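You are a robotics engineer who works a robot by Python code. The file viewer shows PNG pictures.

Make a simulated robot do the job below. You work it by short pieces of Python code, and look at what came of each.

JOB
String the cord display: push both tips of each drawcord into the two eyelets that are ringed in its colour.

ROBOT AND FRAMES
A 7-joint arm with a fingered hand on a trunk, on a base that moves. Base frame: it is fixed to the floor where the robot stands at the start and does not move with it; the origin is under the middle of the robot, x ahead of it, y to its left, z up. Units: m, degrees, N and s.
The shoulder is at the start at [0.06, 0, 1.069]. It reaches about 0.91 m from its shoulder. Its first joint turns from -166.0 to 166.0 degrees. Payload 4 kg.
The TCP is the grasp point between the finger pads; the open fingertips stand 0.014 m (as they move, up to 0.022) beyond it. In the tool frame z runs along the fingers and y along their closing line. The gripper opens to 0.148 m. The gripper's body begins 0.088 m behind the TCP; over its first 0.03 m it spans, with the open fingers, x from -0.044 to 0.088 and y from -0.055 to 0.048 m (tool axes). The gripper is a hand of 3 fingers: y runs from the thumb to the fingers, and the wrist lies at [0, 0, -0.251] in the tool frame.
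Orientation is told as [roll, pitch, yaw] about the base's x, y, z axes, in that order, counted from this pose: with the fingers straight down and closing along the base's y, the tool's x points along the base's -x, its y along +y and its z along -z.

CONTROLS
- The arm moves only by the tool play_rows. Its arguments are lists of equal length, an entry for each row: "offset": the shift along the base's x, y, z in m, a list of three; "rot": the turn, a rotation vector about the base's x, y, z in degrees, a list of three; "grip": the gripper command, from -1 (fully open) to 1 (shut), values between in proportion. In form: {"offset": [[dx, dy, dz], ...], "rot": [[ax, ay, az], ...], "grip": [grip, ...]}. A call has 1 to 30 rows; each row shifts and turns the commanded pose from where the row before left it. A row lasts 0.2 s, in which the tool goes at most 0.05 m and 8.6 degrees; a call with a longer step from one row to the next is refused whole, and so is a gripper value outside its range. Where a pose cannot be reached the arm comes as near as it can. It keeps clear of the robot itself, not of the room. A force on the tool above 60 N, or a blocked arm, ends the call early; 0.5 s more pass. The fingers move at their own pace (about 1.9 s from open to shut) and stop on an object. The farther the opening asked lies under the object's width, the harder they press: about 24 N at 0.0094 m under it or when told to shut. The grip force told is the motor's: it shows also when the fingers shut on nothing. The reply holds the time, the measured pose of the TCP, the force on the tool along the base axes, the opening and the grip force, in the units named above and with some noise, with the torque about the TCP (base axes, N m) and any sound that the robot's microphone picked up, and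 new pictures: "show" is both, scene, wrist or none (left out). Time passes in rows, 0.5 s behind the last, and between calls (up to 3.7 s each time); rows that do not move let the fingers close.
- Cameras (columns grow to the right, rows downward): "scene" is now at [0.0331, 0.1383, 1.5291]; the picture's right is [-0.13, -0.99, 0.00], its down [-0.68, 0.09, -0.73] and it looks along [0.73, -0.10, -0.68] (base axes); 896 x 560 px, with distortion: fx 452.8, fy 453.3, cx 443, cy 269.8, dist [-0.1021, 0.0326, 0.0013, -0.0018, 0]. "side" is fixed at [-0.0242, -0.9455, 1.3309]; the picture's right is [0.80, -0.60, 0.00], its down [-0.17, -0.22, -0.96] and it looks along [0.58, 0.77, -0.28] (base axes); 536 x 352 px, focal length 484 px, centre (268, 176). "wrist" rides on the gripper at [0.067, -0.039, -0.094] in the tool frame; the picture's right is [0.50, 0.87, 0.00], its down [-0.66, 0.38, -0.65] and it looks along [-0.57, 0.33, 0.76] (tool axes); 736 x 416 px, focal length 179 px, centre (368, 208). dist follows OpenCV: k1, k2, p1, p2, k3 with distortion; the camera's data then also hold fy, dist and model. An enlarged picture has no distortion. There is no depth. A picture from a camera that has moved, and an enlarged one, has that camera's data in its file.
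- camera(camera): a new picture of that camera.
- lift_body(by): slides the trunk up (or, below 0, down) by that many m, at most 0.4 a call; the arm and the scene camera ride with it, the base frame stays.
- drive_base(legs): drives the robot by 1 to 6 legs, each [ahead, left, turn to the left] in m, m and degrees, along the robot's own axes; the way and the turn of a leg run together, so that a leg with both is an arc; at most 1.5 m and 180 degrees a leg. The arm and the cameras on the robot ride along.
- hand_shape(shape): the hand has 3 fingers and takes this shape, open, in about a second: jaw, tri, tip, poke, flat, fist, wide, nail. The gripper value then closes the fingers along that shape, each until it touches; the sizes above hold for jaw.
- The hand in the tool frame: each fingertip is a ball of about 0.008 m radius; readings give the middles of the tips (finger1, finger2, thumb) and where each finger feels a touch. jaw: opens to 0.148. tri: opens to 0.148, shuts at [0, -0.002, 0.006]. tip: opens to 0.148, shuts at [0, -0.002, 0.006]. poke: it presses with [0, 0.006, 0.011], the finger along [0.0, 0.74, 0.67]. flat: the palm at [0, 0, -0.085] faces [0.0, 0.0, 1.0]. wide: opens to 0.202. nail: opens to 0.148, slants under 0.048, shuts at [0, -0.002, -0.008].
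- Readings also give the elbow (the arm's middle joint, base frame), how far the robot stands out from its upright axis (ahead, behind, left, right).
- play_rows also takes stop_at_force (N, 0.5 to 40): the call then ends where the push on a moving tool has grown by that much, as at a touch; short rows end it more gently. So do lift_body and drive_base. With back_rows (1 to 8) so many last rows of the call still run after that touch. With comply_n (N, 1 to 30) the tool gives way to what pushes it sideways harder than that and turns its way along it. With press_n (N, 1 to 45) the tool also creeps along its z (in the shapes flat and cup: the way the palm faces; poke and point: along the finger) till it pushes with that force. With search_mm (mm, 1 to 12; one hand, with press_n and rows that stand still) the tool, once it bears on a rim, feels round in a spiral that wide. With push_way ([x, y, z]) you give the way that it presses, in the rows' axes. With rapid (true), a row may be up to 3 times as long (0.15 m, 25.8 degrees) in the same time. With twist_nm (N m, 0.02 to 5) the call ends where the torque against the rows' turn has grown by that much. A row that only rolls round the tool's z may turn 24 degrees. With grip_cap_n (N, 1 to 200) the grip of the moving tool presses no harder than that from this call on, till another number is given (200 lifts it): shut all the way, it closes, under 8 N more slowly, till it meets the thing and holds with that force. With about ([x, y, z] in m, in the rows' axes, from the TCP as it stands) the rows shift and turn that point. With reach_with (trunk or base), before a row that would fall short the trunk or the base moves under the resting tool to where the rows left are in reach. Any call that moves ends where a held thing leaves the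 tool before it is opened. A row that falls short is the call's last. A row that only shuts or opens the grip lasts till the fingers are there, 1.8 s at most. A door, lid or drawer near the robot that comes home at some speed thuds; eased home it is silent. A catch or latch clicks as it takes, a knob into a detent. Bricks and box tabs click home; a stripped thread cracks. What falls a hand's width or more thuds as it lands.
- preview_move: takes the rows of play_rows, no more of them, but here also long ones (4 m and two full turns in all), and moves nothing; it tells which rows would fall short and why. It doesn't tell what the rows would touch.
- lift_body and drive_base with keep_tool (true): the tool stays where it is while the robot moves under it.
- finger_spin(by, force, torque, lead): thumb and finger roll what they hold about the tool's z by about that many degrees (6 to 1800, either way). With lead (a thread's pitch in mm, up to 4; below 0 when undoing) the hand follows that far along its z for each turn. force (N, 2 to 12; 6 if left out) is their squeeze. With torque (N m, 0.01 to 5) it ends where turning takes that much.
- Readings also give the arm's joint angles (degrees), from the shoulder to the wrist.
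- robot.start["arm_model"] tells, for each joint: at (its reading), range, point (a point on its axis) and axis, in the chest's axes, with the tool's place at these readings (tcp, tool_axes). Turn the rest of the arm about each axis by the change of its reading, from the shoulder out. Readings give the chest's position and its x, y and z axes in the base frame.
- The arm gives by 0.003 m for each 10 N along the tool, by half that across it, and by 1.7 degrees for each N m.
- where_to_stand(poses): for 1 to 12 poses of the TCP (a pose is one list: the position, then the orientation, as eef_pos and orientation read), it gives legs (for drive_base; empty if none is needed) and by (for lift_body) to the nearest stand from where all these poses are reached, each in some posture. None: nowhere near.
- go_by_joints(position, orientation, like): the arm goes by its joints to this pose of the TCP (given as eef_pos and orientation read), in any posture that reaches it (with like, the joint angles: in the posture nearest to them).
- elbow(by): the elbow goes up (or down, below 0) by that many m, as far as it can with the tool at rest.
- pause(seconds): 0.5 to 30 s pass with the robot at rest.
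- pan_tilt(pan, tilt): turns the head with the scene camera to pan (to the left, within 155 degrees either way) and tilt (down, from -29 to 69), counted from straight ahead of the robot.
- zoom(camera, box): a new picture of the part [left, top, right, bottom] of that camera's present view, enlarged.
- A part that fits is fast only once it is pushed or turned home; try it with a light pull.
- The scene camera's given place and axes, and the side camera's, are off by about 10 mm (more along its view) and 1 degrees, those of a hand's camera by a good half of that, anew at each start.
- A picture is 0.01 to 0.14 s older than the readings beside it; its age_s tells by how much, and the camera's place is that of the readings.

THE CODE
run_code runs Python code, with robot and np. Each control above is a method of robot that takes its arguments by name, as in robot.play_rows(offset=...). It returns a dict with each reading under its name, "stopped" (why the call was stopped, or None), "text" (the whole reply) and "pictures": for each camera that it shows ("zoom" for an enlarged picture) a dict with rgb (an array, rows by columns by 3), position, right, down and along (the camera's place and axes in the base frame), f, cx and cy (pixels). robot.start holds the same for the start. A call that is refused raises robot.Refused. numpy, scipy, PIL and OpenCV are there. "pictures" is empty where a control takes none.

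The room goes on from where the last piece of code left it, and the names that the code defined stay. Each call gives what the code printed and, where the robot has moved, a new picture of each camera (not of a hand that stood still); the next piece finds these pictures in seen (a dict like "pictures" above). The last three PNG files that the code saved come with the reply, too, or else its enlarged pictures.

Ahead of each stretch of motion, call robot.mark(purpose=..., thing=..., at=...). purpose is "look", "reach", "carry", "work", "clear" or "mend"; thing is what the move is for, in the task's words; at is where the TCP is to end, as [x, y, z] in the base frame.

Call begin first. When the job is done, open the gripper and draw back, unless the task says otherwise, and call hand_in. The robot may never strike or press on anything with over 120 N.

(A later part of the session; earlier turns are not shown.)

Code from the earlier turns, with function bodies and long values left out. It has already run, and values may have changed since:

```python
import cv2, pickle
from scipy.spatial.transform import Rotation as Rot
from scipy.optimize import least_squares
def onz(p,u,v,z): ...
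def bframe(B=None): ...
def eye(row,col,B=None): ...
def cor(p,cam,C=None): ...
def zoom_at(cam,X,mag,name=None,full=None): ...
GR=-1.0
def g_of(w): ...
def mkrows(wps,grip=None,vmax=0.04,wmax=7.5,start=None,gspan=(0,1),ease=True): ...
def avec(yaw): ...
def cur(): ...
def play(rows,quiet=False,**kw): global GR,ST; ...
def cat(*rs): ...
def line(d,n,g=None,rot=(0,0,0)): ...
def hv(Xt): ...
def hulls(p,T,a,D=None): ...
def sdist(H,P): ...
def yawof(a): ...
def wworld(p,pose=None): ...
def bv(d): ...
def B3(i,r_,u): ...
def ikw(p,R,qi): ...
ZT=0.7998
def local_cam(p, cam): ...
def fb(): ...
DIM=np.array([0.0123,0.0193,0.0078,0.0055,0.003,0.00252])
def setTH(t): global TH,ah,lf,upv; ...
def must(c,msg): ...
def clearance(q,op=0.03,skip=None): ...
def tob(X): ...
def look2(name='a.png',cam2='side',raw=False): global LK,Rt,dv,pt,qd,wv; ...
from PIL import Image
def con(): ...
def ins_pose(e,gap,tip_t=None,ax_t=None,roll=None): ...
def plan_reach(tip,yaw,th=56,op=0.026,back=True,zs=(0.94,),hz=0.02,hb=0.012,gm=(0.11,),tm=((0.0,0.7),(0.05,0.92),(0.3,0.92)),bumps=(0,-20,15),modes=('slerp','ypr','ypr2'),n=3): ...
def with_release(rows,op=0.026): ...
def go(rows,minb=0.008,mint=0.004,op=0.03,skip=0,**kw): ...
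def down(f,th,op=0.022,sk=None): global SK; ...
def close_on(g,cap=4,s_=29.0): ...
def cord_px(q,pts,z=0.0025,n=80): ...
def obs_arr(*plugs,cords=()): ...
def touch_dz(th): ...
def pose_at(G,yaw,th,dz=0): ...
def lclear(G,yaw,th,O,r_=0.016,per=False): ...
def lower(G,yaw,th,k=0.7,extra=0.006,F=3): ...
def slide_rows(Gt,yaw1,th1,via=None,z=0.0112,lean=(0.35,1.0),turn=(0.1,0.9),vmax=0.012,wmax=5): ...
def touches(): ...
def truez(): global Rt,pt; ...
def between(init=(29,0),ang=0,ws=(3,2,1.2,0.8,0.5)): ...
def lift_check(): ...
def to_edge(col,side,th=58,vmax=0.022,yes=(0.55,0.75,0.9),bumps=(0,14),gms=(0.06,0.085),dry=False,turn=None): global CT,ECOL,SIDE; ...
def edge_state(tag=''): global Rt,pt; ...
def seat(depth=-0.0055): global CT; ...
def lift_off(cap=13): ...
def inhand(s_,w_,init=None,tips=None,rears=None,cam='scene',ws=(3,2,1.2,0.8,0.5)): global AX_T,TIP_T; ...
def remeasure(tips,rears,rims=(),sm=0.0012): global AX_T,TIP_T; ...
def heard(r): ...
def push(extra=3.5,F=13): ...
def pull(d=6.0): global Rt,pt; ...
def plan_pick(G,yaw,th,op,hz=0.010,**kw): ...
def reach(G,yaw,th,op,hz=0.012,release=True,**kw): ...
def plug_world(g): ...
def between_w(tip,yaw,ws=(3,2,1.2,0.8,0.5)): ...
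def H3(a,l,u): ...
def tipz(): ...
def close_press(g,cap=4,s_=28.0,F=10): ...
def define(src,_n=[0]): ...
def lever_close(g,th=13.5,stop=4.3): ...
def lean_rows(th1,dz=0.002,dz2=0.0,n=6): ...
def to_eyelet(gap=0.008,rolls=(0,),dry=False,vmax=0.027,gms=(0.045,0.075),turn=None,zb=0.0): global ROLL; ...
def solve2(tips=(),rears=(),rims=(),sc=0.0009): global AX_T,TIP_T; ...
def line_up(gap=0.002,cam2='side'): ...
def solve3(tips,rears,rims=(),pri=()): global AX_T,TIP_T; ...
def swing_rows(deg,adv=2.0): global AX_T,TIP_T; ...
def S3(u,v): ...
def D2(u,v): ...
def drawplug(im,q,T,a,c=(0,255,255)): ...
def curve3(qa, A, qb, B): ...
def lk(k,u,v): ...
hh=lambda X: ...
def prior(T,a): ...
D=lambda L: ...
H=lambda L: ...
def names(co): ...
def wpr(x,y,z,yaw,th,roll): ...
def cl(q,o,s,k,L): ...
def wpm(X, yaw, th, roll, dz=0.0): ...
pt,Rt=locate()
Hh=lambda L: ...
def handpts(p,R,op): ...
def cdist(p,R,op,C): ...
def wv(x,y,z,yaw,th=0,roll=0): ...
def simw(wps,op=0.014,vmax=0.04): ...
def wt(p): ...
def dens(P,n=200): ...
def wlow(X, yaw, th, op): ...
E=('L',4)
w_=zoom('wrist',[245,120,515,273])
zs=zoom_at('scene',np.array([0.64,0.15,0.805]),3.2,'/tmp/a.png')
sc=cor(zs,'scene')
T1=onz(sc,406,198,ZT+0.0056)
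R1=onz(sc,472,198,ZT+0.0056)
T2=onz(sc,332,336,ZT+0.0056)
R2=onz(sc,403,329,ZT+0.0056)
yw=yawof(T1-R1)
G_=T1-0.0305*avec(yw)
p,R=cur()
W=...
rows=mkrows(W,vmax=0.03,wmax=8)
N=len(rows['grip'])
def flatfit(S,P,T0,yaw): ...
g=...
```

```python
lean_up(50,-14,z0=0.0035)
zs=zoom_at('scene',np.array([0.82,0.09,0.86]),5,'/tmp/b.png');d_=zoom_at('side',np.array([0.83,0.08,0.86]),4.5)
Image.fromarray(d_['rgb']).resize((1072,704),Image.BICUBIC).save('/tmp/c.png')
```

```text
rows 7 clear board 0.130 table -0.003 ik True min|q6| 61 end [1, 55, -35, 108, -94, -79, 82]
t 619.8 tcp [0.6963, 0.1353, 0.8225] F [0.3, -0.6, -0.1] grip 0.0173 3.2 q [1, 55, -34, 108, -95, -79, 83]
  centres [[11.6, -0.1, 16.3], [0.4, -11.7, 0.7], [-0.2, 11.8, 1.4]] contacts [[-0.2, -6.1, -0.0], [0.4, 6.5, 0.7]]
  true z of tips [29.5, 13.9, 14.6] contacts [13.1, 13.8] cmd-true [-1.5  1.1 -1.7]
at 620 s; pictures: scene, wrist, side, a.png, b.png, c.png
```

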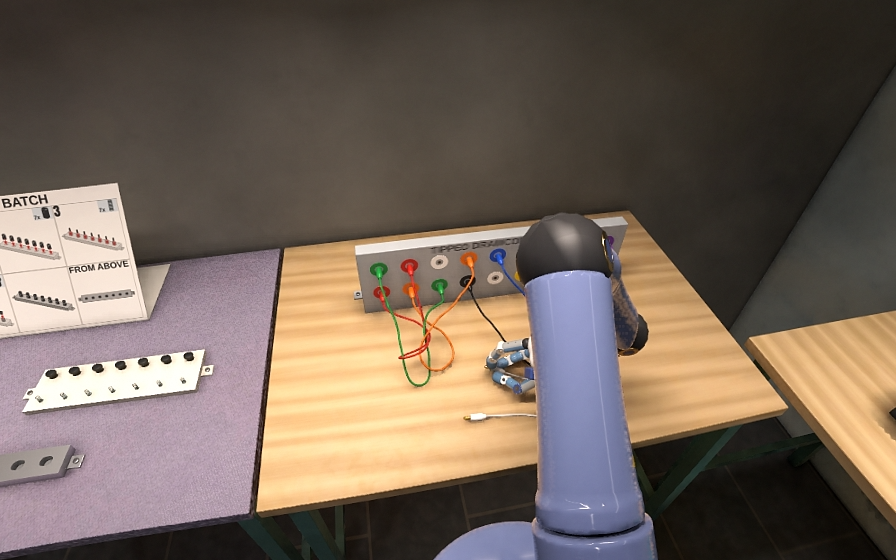

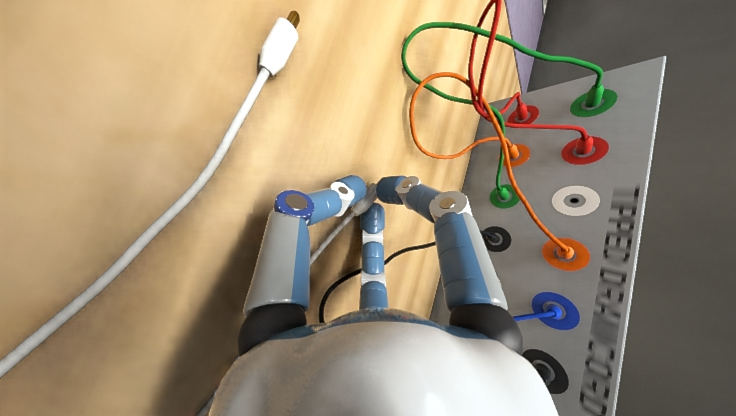

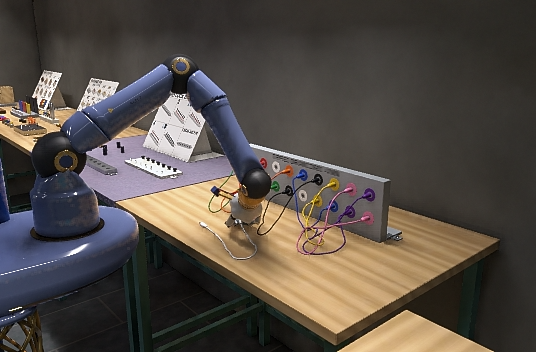

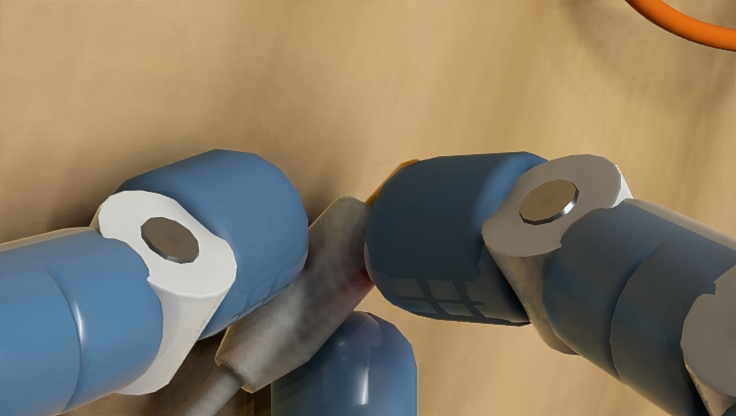

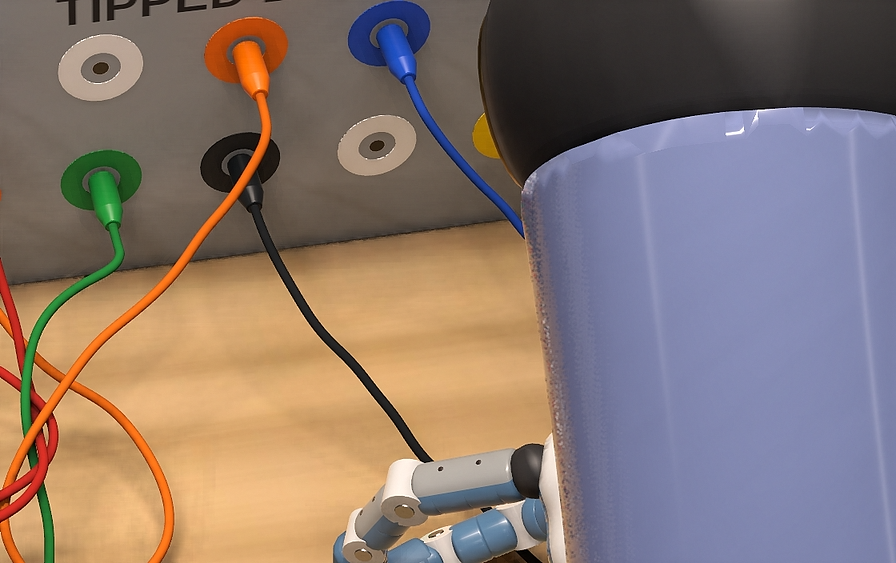

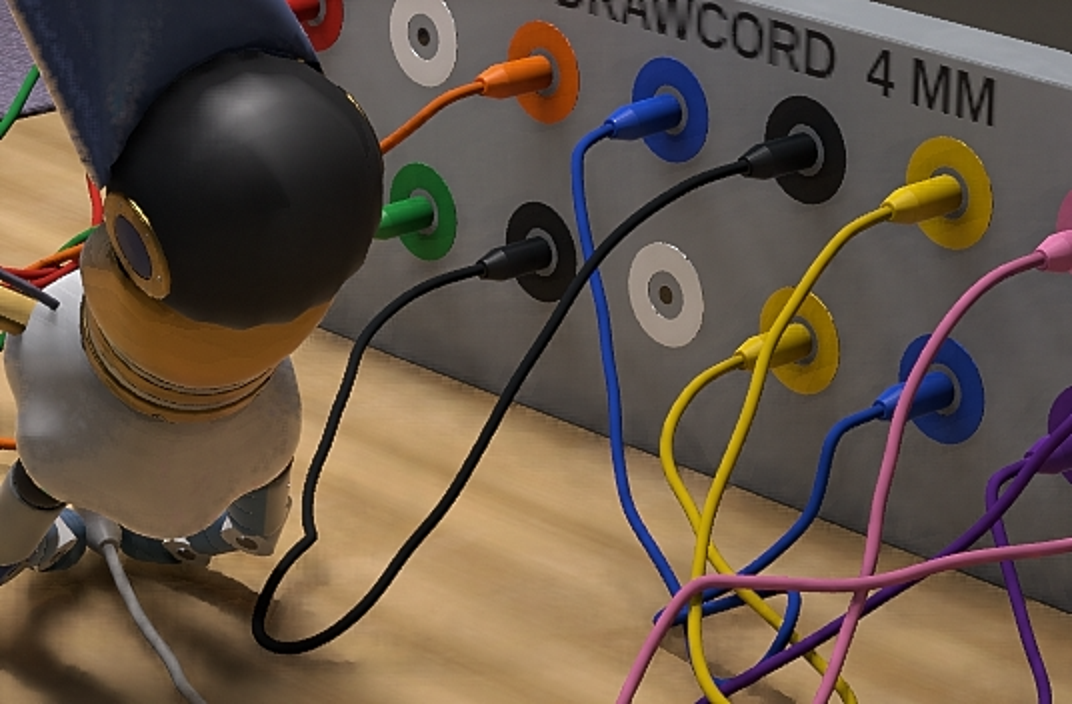

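```python
sc=cor(zs,'scene');qd=local_cam(d_,'side');scf=cor(seen['scene'],'scene')
print('blue');BL=curve3(sc,[(412,90),(425,120),(450,155),(485,190),(520,228)],qd,H([(608,130),(585,145),(577,175),(585,240),(600,300),(612,380),(620,470),(635,525),(675,585)]))
print('black L3');K3=curve3(sc,[(260,225),(280,275),(320,335),(370,390),(420,450)],qd,H([(482,270),(420,290),(375,325),(350,375),(325,440),(308,500),(311,535)]))
print('black U5');K5=curve3(scf,[(535,272),(543,300),(549,330),(549,358)],qd,H([(742,167),(690,185),(630,222),(580,280),(530,360),(470,470),(410,550),(350,620),(300,648)]))
CB=dens(np.vstack([eye('U',4)-bframe()[0]*0.03,BL,[0.815,0.0,ZT+0.005]]));CK3=dens(np.vstack([eye('L',3)-bframe()[0]*0.03,K3]));CK5=dens(np.vstack([eye('U',5)-bframe()[0]*0.03,K5]))
for rl in(-30,-23,0,15,23,30):
    out=[]
    for gp in(0.04,0.014,-0.006):
        p_,R_=ins_pose(E,gp,roll=rl);out.append([round(1000*cdist(p_,R_,0.012,C_)) for C_ in(CB,CK3,CK5)])
    qq,ok=ikw(p_,R_,np.array([-14,50,-31,104,-50,-40,130.]));print(rl,out,'%.3f'%clearance(qq,0.012)[0],qq.round())
Image.fromarray(w_['rgb'][::4,::4]).save('/tmp/a.png')
```

```text
blue
   (412, 90) [0.8696 0.0979 0.9216] h 121.8 e 0.0
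   (425, 120) [0.8588 0.0941 0.9143] h 114.5 e 0.0
   (450, 155) [0.8519 0.0838 0.8997] h 99.9 e 0.1
   (485, 190) [0.8448 0.0689 0.8847] h 84.9 e 0.0
   (520, 228) [0.8373 0.0538 0.8679] h 68.1 e 0.0
black L3
   (260, 225) [0.8615 0.16   0.8583] h 58.5 e 0.1
   (280, 275) [0.8339 0.1561 0.8556] h 55.8 e 0.0
   (320, 335) [0.8066 0.1437 0.8469] h 47.1 e 0.0
   (370, 390) [0.7836 0.1266 0.8366] h 36.8 e 0.0
   (420, 450) [0.7615 0.1094 0.8226] h 22.8 e 0.0
black U5
   (535, 272) [0.847  0.0353 0.9207] h 120.9 e 0.0
   (543, 300) [0.7949 0.0292 0.8921] h 92.3 e 0.1
   (549, 330) [0.7521 0.0225 0.8498] h 50.0 e 0.2
   (549, 358) [0.7123 0.028  0.8126] h 12.8 e 0.1
-30 [[-8, 29, 3], [2, 32, -3], [-10, 33, -4]] -0.005 [  2.  53. -25.  94. -73. -51. 150.]
-23 [[-10, 26, 6], [0, 29, 2], [-8, 30, 1]] -0.005 [ -2.  51. -27.  96. -71. -46. 145.]
0 [[-1, 16, 14], [-10, 18, 15], [-7, 19, 16]] -0.012 [-17.  50. -36. 102. -58. -30. 127.]
15 [[10, 9, 19], [-4, 9, 22], [-7, 9, 24]] -0.005 [-29.  54. -44. 104. -43. -23. 113.]
23 [[11, 4, 24], [-4, 3, 24], [-9, 4, 27]] -0.005 [-36.  58. -50. 104. -35. -20. 107.]
30 [[11, 1, 28], [-3, -1, 28], [-9, 2, 30]] -0.005 [-41.  63. -55. 104. -29. -18. 102.]
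at 620 s; pictures: a.png
```

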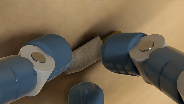

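```python
rl=23
W=[wpr(0.70,0.13,ZT+0.045,52,51,0),wpr(0.735,0.108,ZT+0.072,22,54,5),wpr(0.795,0.098,ZT+0.072,6,53,16)]
rows=carry_by(W,gap=0.015,roll=rl,dry=True,vmax=0.025)
p_,R_=cur();cl_=[]
for o_,w_2 in zip(rows['offset'],rows['rot']):
    p_=p_+o_;R_=Rot.from_rotvec(w_2,degrees=True).as_matrix()@R_;cl_.append([round(1000*cdist(p_,R_,0.012,C_)) for C_ in(CB,CK3,CK5)])
print(np.array(cl_).T);must(np.array(cl_)[:,1:].min()>-3,'strands')
carry_by(W,gap=0.015,roll=rl,vmax=0.025,grip_cap_n=9);look3()
d_=zoom_at('side',np.array([0.78,0.10,0.85]),3);Image.fromarray(d_['rgb']).resize((1072,704),Image.BICUBIC).save('/tmp/c.png')
```

```text
rows 13 board 0.014 table 0.013 ik True q6 19 margin 14 step 12 [-29.  50. -38. 109. -13. -19.  76.]
  tip gap [192 187 180 172 163 152 139 119  95  72  48  25  15]
[[114 117 120 118 112 105  94  76  53  32  15   0  -3]
 [ 38  41  45  47  47  47  45  35  25  17  12   7   3]
 [ 40  46  50  54  57  56  51  43  34  28  24  23  24]]
  rows 13 clear board 0.014 table 0.013 ik True min|q6| 19 end [-29, 50, -38, 109, -13, -19, 76]
t 622.9 tcp [0.8602, 0.1017, 0.8686] F [0.8, 0.4, 0.3] grip 0.015 6.1 q [-29, 50, -39, 109, -15, -19, 77]
  centres [[9.1, 0.1, 14.3], [0.9, -11.4, 1.8], [0.7, 11.1, 1.6]] contacts [[11.8, 0.1, 7.9], [0.5, -5.3, 2.3], [0.7, 5.1, 1.6]]
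hole - tip [14.5  0.7 -0.7] axis [ 1.     -0.005  -0.0034] cmd-true [-0.6  0.6 -0.8]
at 623 s; pictures: scene, wrist, side, a.png, b.png, c.png
```

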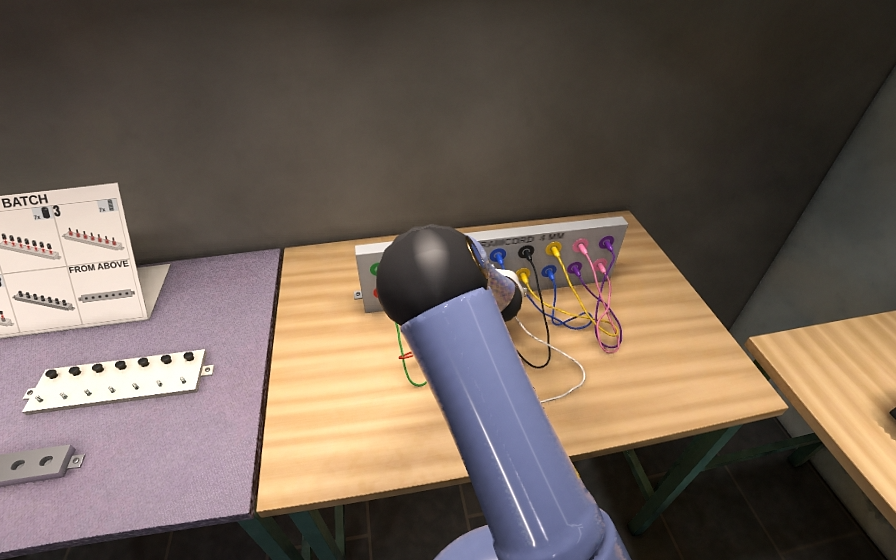

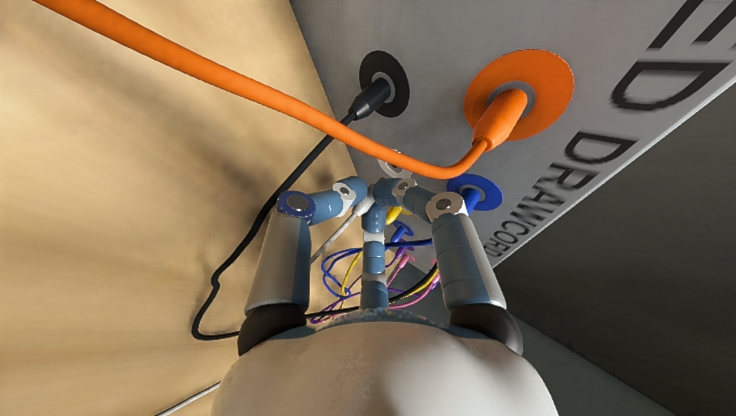

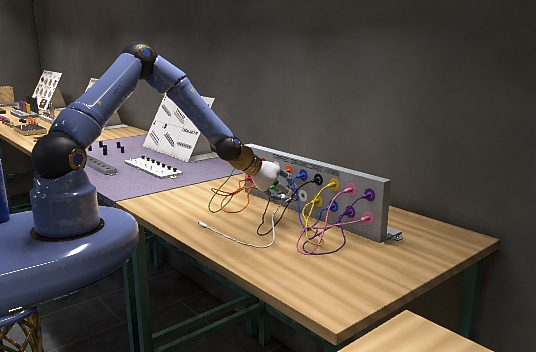

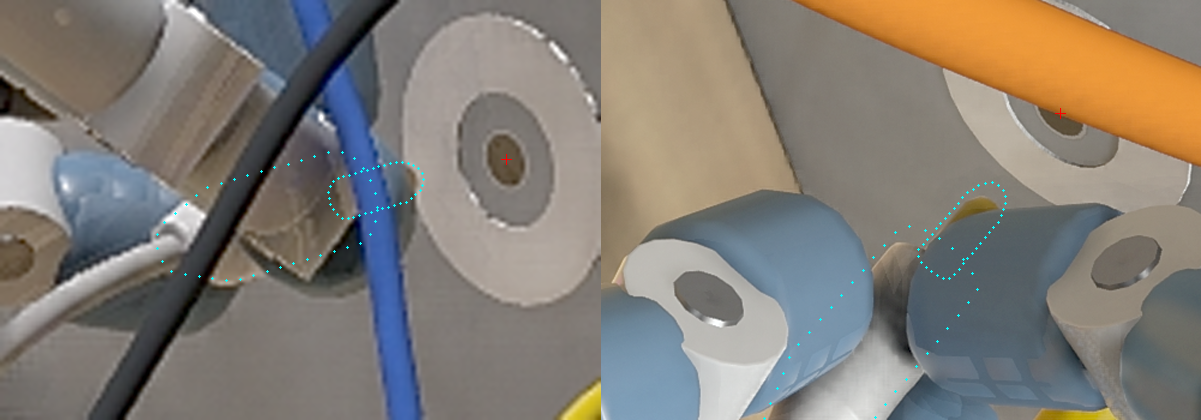

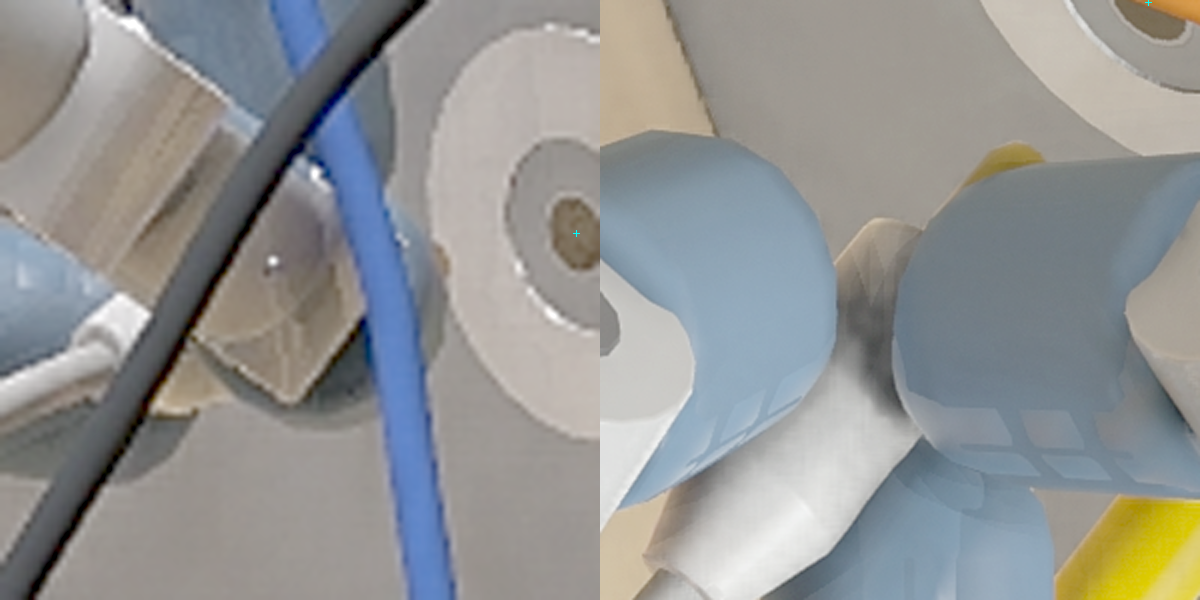

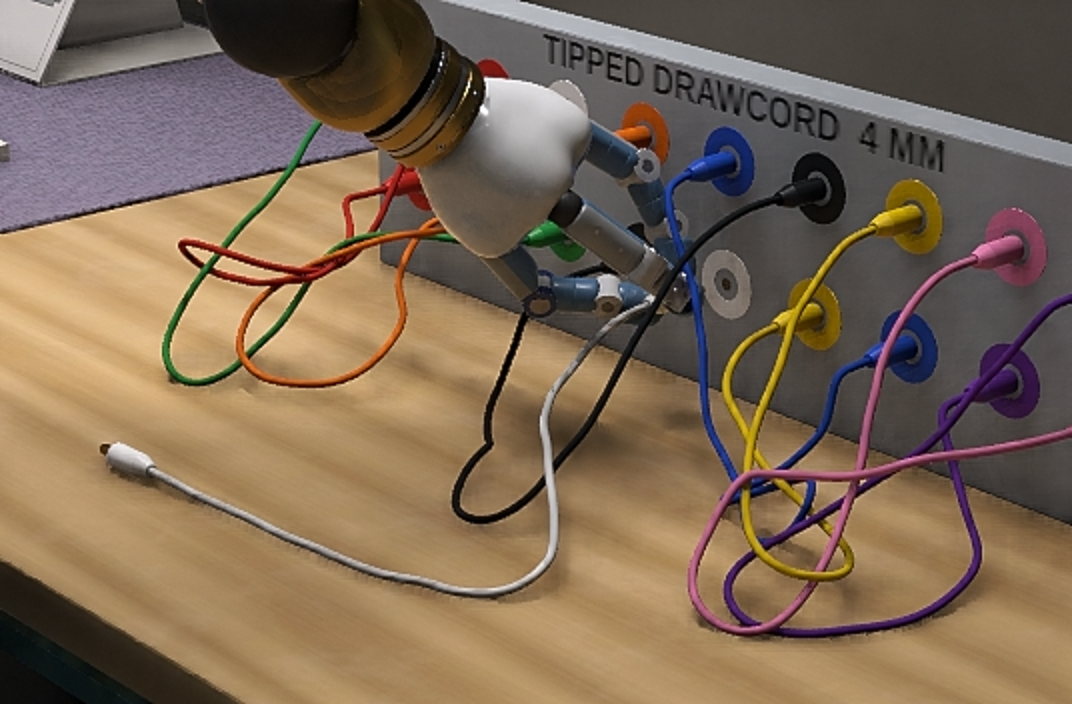

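```python
fit3(s0=[(180,414),(222,405),(118,297)],p0=[(449,263)],s1=[(875,218),(900,220),(850,248),(838,265),(910,449),(870,497),(835,545),(665,510),(645,552)],p1=[(940,207),(965,180),(990,152),(1015,142),(1042,155)],r0=[(103,358)])
```

```text
hole-tip [16.1  0.2 -0.8] axis [ 0.9995 -0.0285 -0.0152] hand [27.5 -0.5  2.2] off z 43.9 scale [0. 0.] sd [0.2 0.4 0.3] res 1.8
at 623 s; pictures: a.png
```

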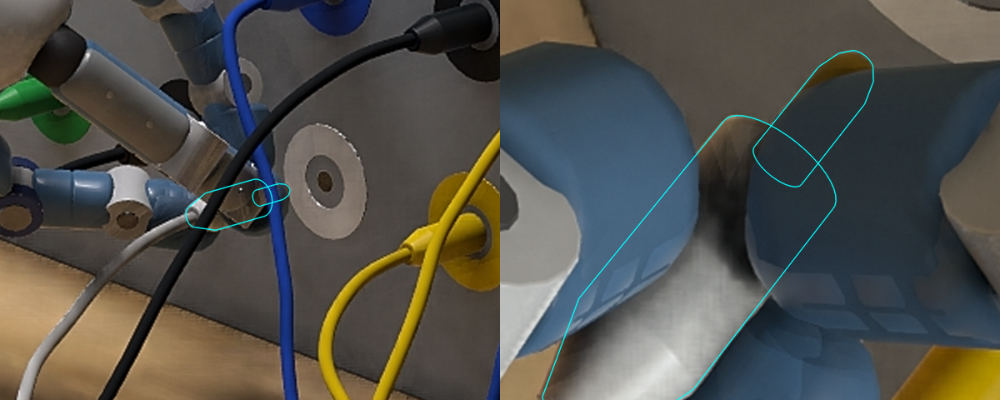

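```python
aim(0.003,tilt=1.0);print(fb());look3()
```

```text
t 623.9 tcp [0.8735, 0.1026, 0.8668] F [0.5, -0.2, -0.9] grip 0.0151 6.0 q [-30, 52, -40, 106, -12, -19, 78]
  centres [[9.1, 0.1, 14.3], [0.9, -11.4, 1.8], [0.7, 11.1, 1.6]] contacts [[13.7, -1.0, 7.6], [0.6, -5.3, 2.6], [0.7, 5.7, 1.6]]
  only 2 eyelets
hole - tip [2.6 0.7 1.3] axis [ 0.9999 -0.003   0.0135] cmd-true [-1.   1.4  0.4]
[ 0.5  0.2 -0.9]
at 624 s; pictures: scene, wrist, side, a.png, b.png
```

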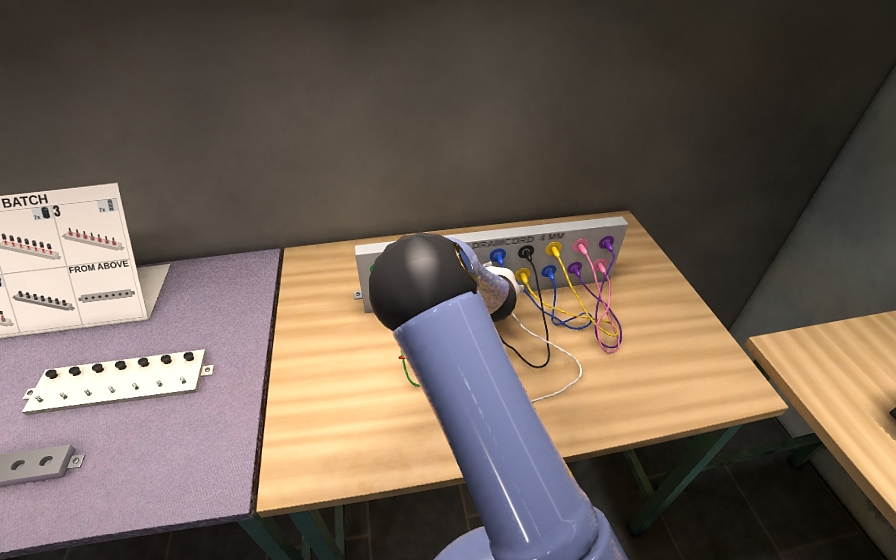

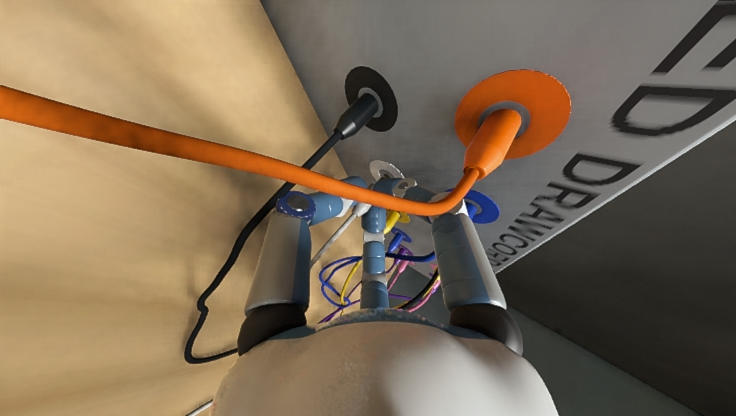

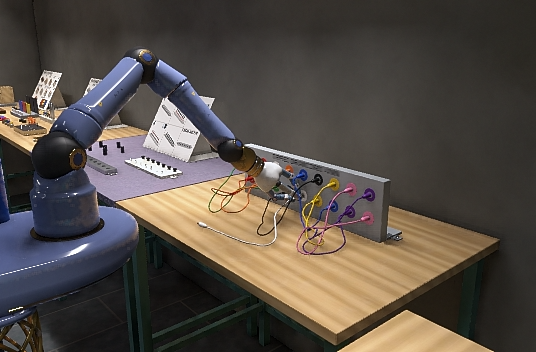

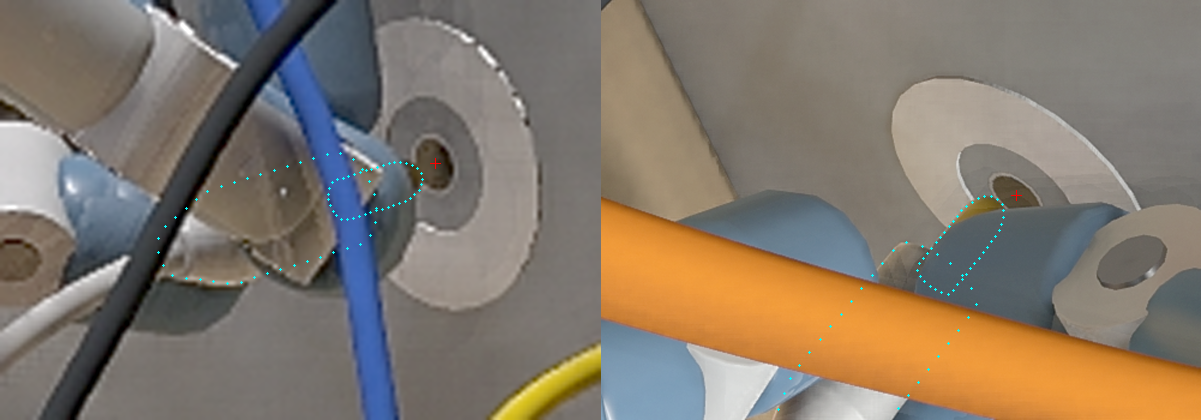

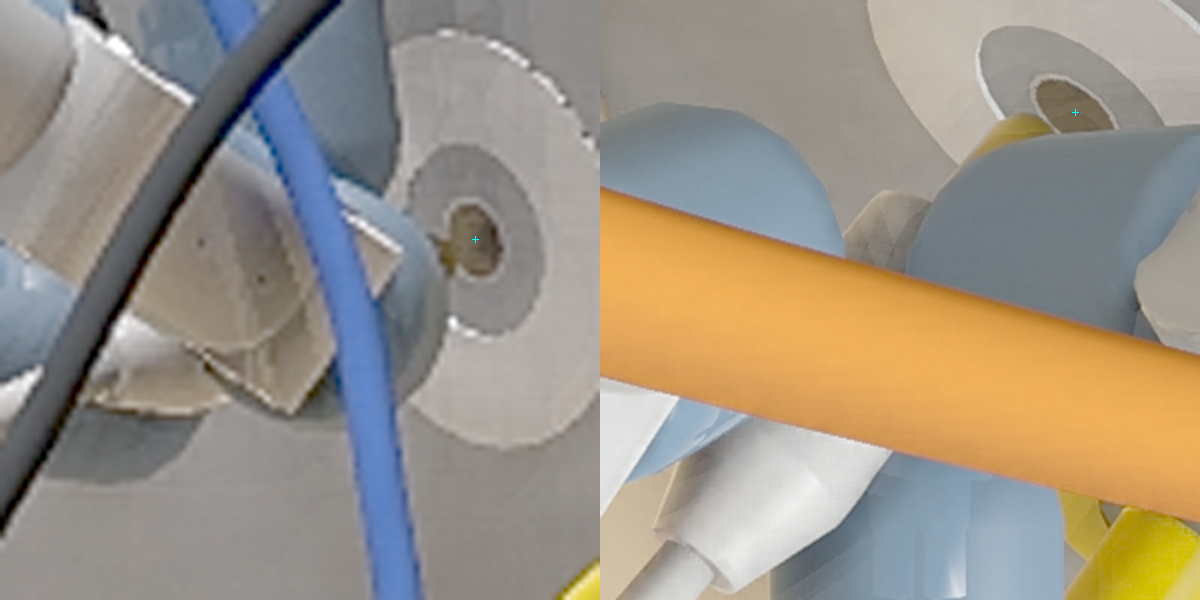

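```python
r=play(cat(line(B3(0.6,0.8,1.2),1),line(B3(9.0,0,0),3)),stop_at_force=5);con();print('  force',fb(),heard(r));look2('/tmp/a.png');look3()
```

```text
t 625.2 tcp [0.8833, 0.1036, 0.8679] F [-2.0, -0.6, -0.9] grip 0.0147 8.9 q [-29, 53, -39, 104, -12, -17, 78]
  centres [[8.8, -0.1, 14.4], [-0.0, -10.7, 3.9], [0.7, 11.1, 1.6]] contacts [[12.5, -0.2, 6.7], [0.8, -6.0, 2.1], [1.0, 5.1, 1.8]]
  force [-2.   0.5 -0.9] []
  only 2 eyelets
hole - tip [-6.4  0.2 -0.3] axis [ 0.9999 -0.0032  0.0126] cmd-true [-0.4  1.7 -0. ]
at 625 s; pictures: scene, wrist, side, a.png, b.png
```

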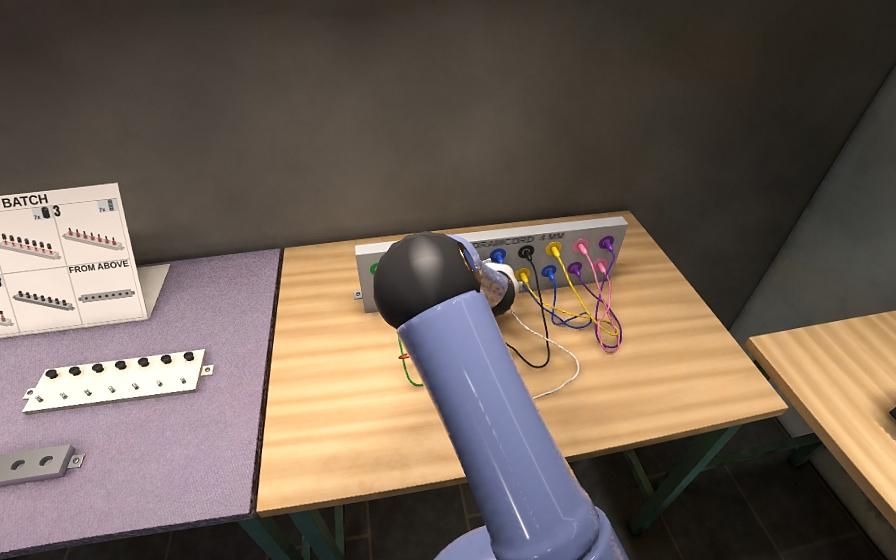

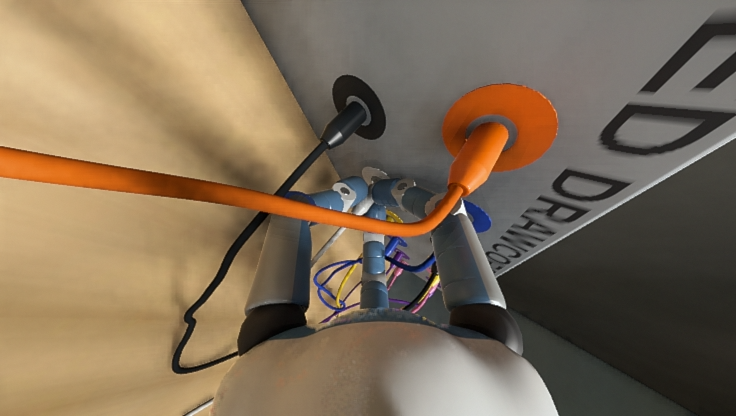

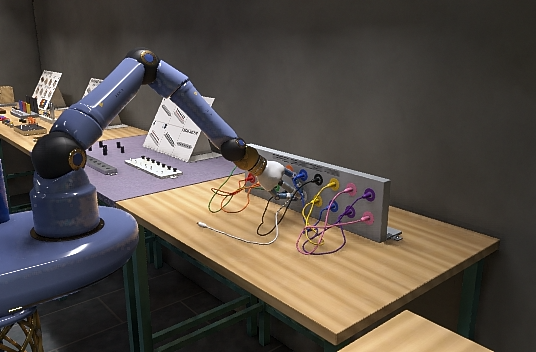

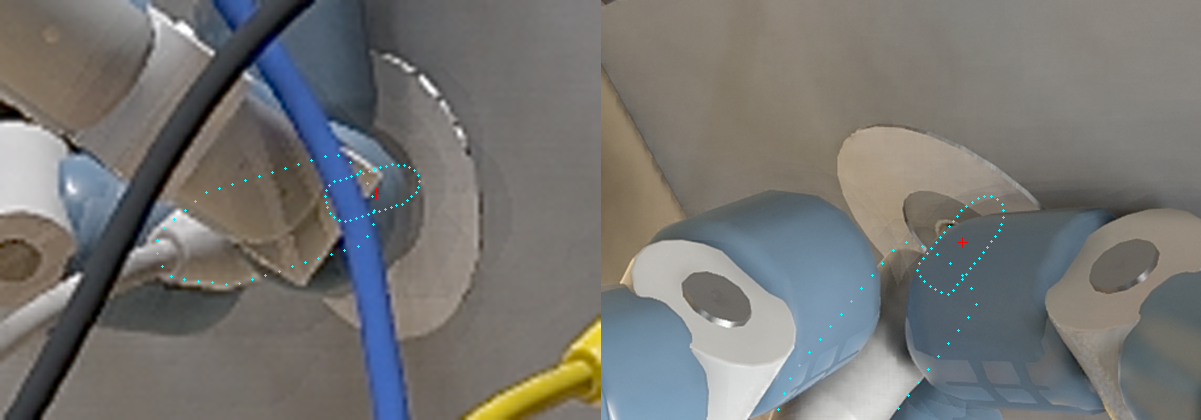

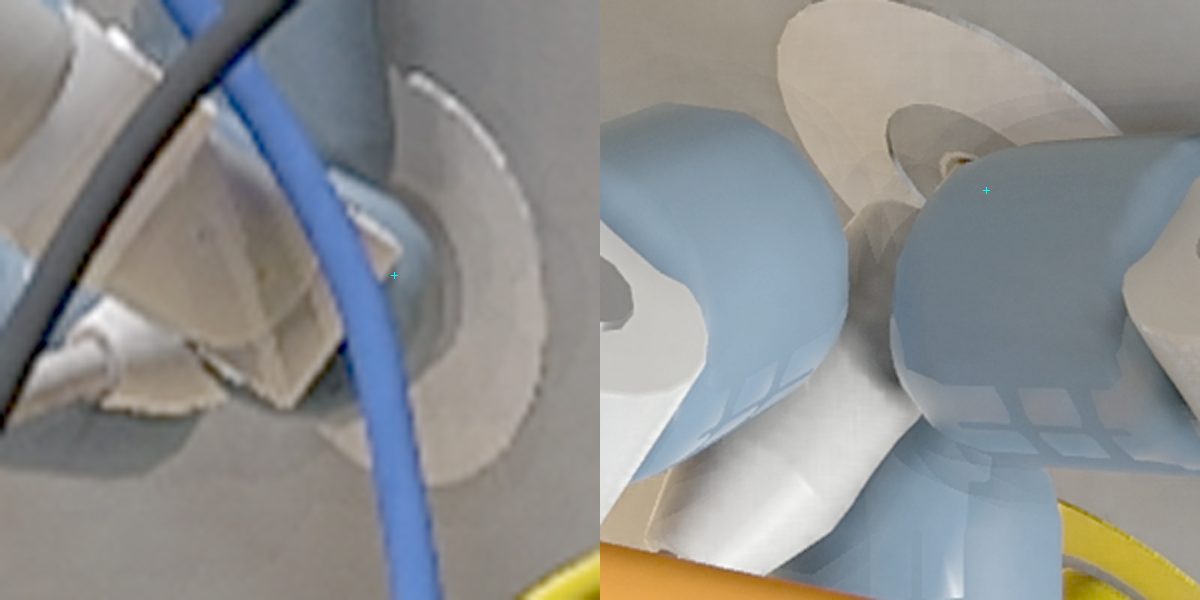

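```python
T_,a_=depthfit(lkp(1,0,[(880,202),(900,201),(920,209),(858,220),(912,425),(872,478),(835,528),(668,480),(648,538)])+lkp(0,2,[(93,362)])+lkp(0,0,[(170,413),(220,405)]))
print(bv(midlow()-eye(*E)))
```

```text
depth 5.5 off [ 2.3 -1.6] axis [ 1.      0.0071 -0.0005] res 3.2
[-20.7  -2.4   1.6]
at 625 s; pictures: none, as the robot has not moved
```

```python
recentre(5.5,s=28.5,off=23,sag=0.06);look3(box=(315,160,438,230));print(fb())
```

```text
rows 5 clear board -0.008 table 0.024 ik True min|q6| 18 end [-30, 66, -43, 113, 1, -59, 76]
t 626.7 tcp [0.8753, 0.099, 0.8598] F [0.1, -0.3, -0.2] grip 0.0215 0.0 q [-30, 66, -43, 113, 1, -58, 77]
hole - tip [-6.6 -0.5 -0.3] axis [0.9981 0.0008 0.0616] cmd-true [-1.5  1.2  0. ]
  centre [-21.8   0.5  -1.4]
[ 0.1  0.3 -0.2]
at 627 s; pictures: scene, wrist, side, a.png, b.png
```

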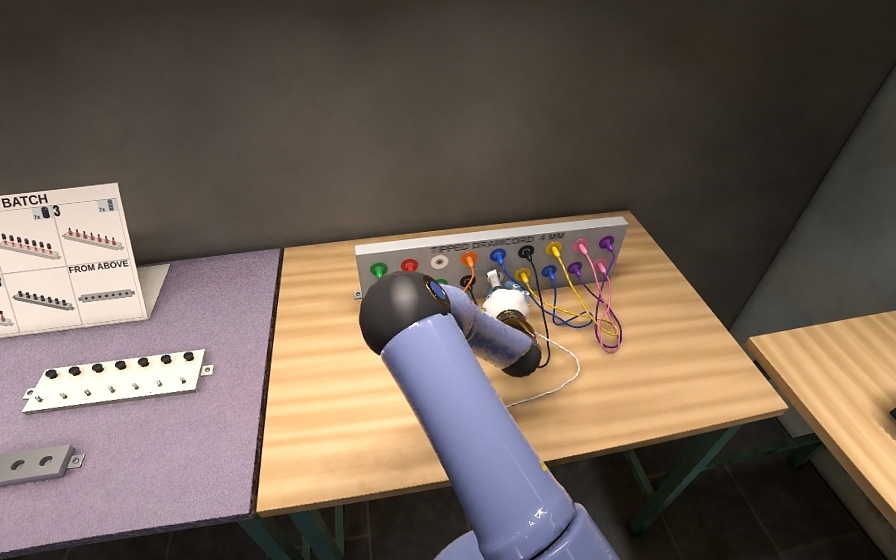

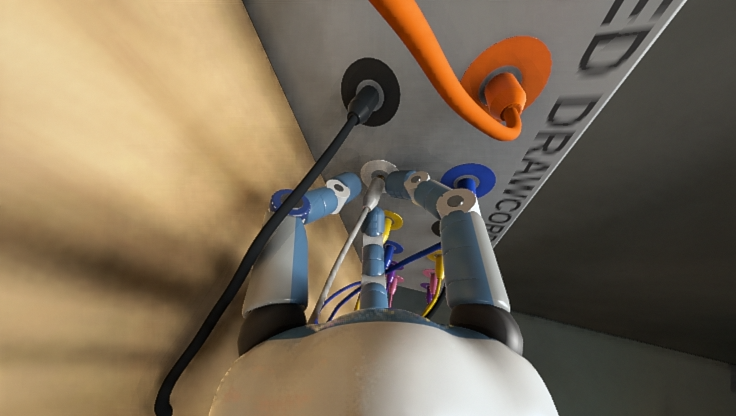

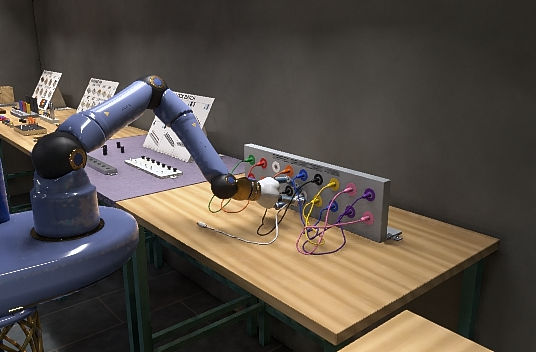

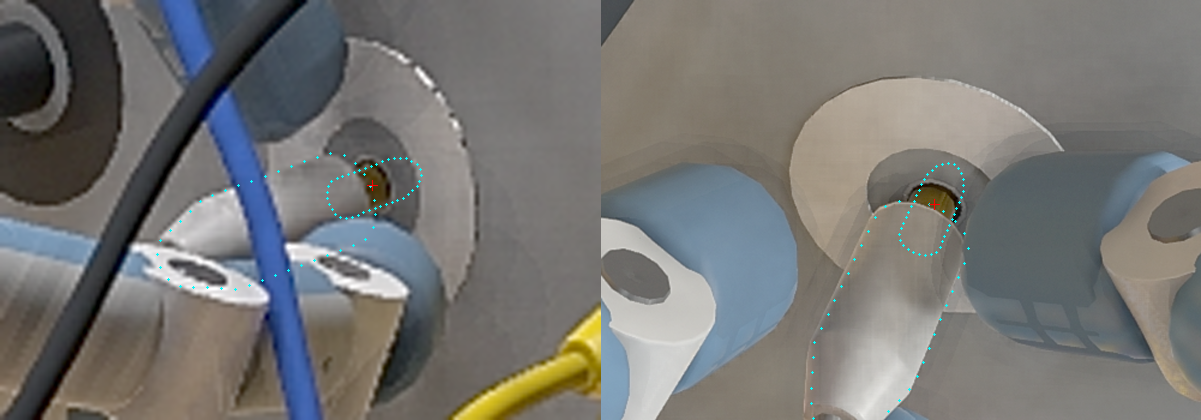

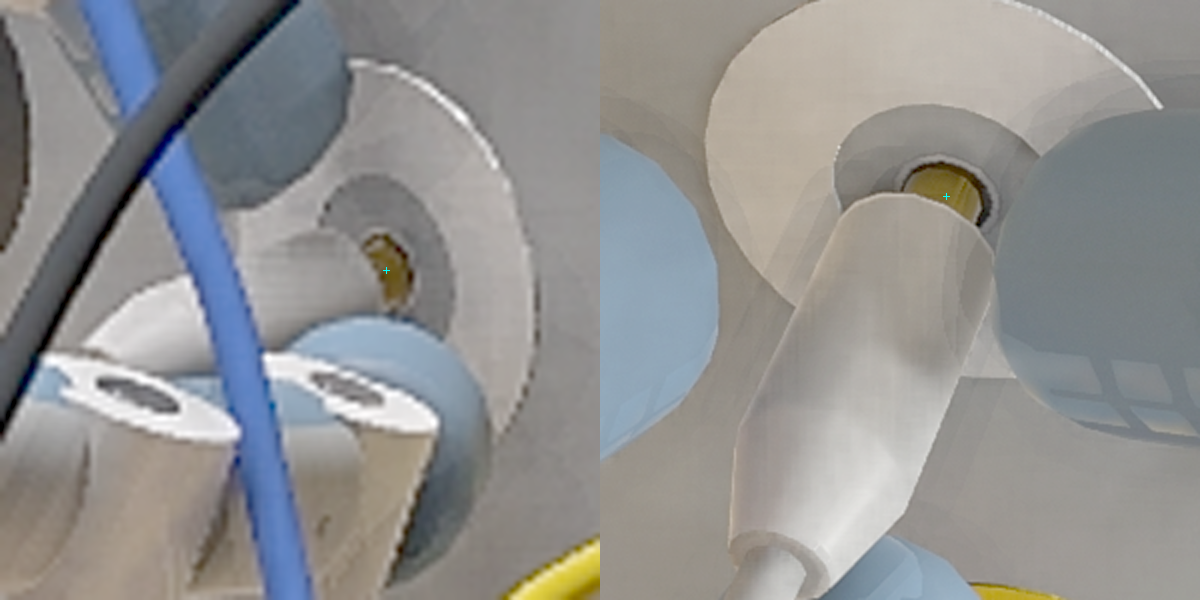

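```python
clamp([(0,88,382),(1,778,567)])
```

```text
depth 5.1 axis [0.998  0.0033 0.0638] e 0.0
  shift [-1.1 -0.6 -0. ]
t 628.1 tcp [0.8741, 0.0984, 0.8597] F [-0.5, 1.6, 1.3] grip 0.0126 9.5 q [-30, 66, -43, 113, 1, -58, 77]
  centres [[11.6, 0.2, 16.8], [0.3, -9.2, 4.3], [0.9, 10.9, 1.4]] contacts [[11.3, 0.0, 11.3], [1.9, -3.7, 5.6], [1.6, 5.7, 4.2]]
  force [ 0.2 -0.4  1.2]
hole - tip [-4.9 -0.1 -0.3] axis [0.9979 0.0016 0.0652] cmd-true [-1.3  1.1  0.1]
at 628 s; pictures: scene, wrist, side, a.png
```

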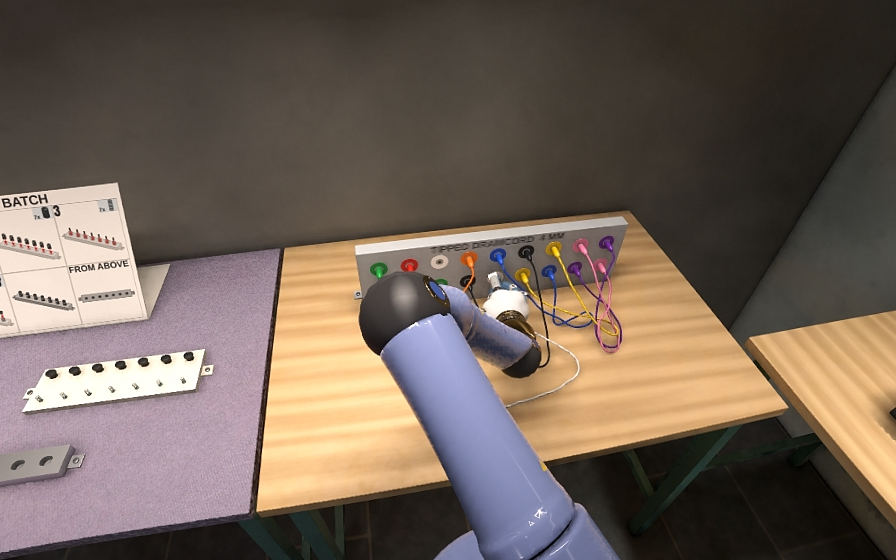

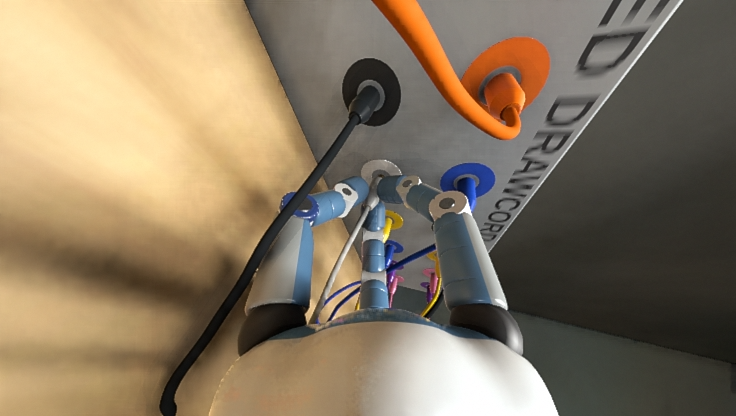

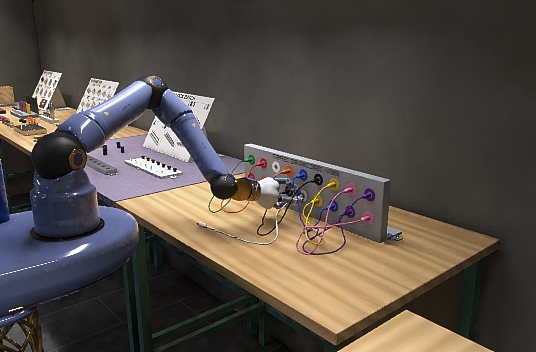

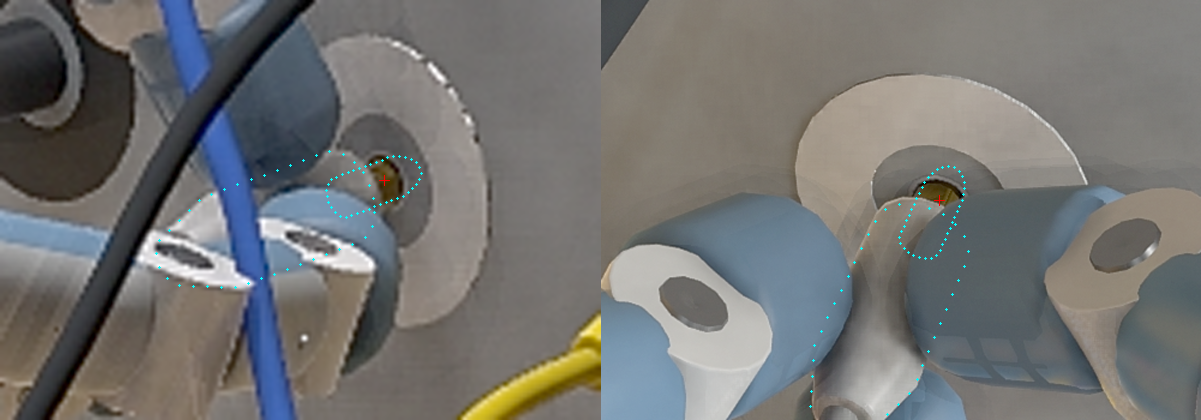

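```python
straighten(1.2);home(extra=5.0)
zs=zoom_at('scene',np.array([0.83,0.07,0.86]),6,'/tmp/b.png');d_=zoom_at('side',np.array([0.84,0.07,0.86]),6)
Image.fromarray(d_['rgb']).resize((1072,704),Image.BICUBIC).save('/tmp/c.png')
```

```text
t 628.7 tcp [0.8745, 0.0976, 0.8609] F [-1.6, 1.8, 1.4] grip 0.0122 10.4 q [-30, 64, -44, 113, -3, -54, 77]
  centres [[11.6, 0.2, 16.8], [1.9, -9.5, 3.1], [0.9, 10.9, 1.4]] contacts [[11.3, -0.4, 12.2], [1.6, -4.2, 4.4], [1.8, 6.1, 4.6]]
  force [-1.5 -1.9  1.4]
hole - tip [-5.1 -0.4 -0.3] axis [1.     0.0001 0.0037] cmd-true [-0.4  0.7 -0. ]
t 630.1 tcp [0.8827, 0.1001, 0.863] F [-14.2, 1.2, 3.5] grip 0.013 13.7 q [-29, 64, -43, 111, -4, -52, 77] heard: snap
  centres [[11.5, 0.2, 16.3], [-0.2, -7.9, 3.6], [0.4, 11.3, 1.9]] contacts [[12.1, 0.8, 9.9], [0.8, -3.7, 5.8], [1.3, 7.1, 4.9]]
  force [-14.1  -2.1   3.5] ['heard: snap']
hole - tip [-13.   -0.5  -1.3] axis [ 1.     -0.0005  0.004 ] cmd-true [ 4.   0.5 -0.7]
t 631.1 tcp [0.8797, 0.0987, 0.8626] F [4.4, -0.1, 0.2] grip 0.0115 14.1 q [-30, 63, -43, 112, -4, -53, 77]
  pull 4.4 N, hole-tip [-11.1   0.1  -1.1]
17 done
at 631 s; pictures: scene, wrist, side, a.png, b.png, c.png
```

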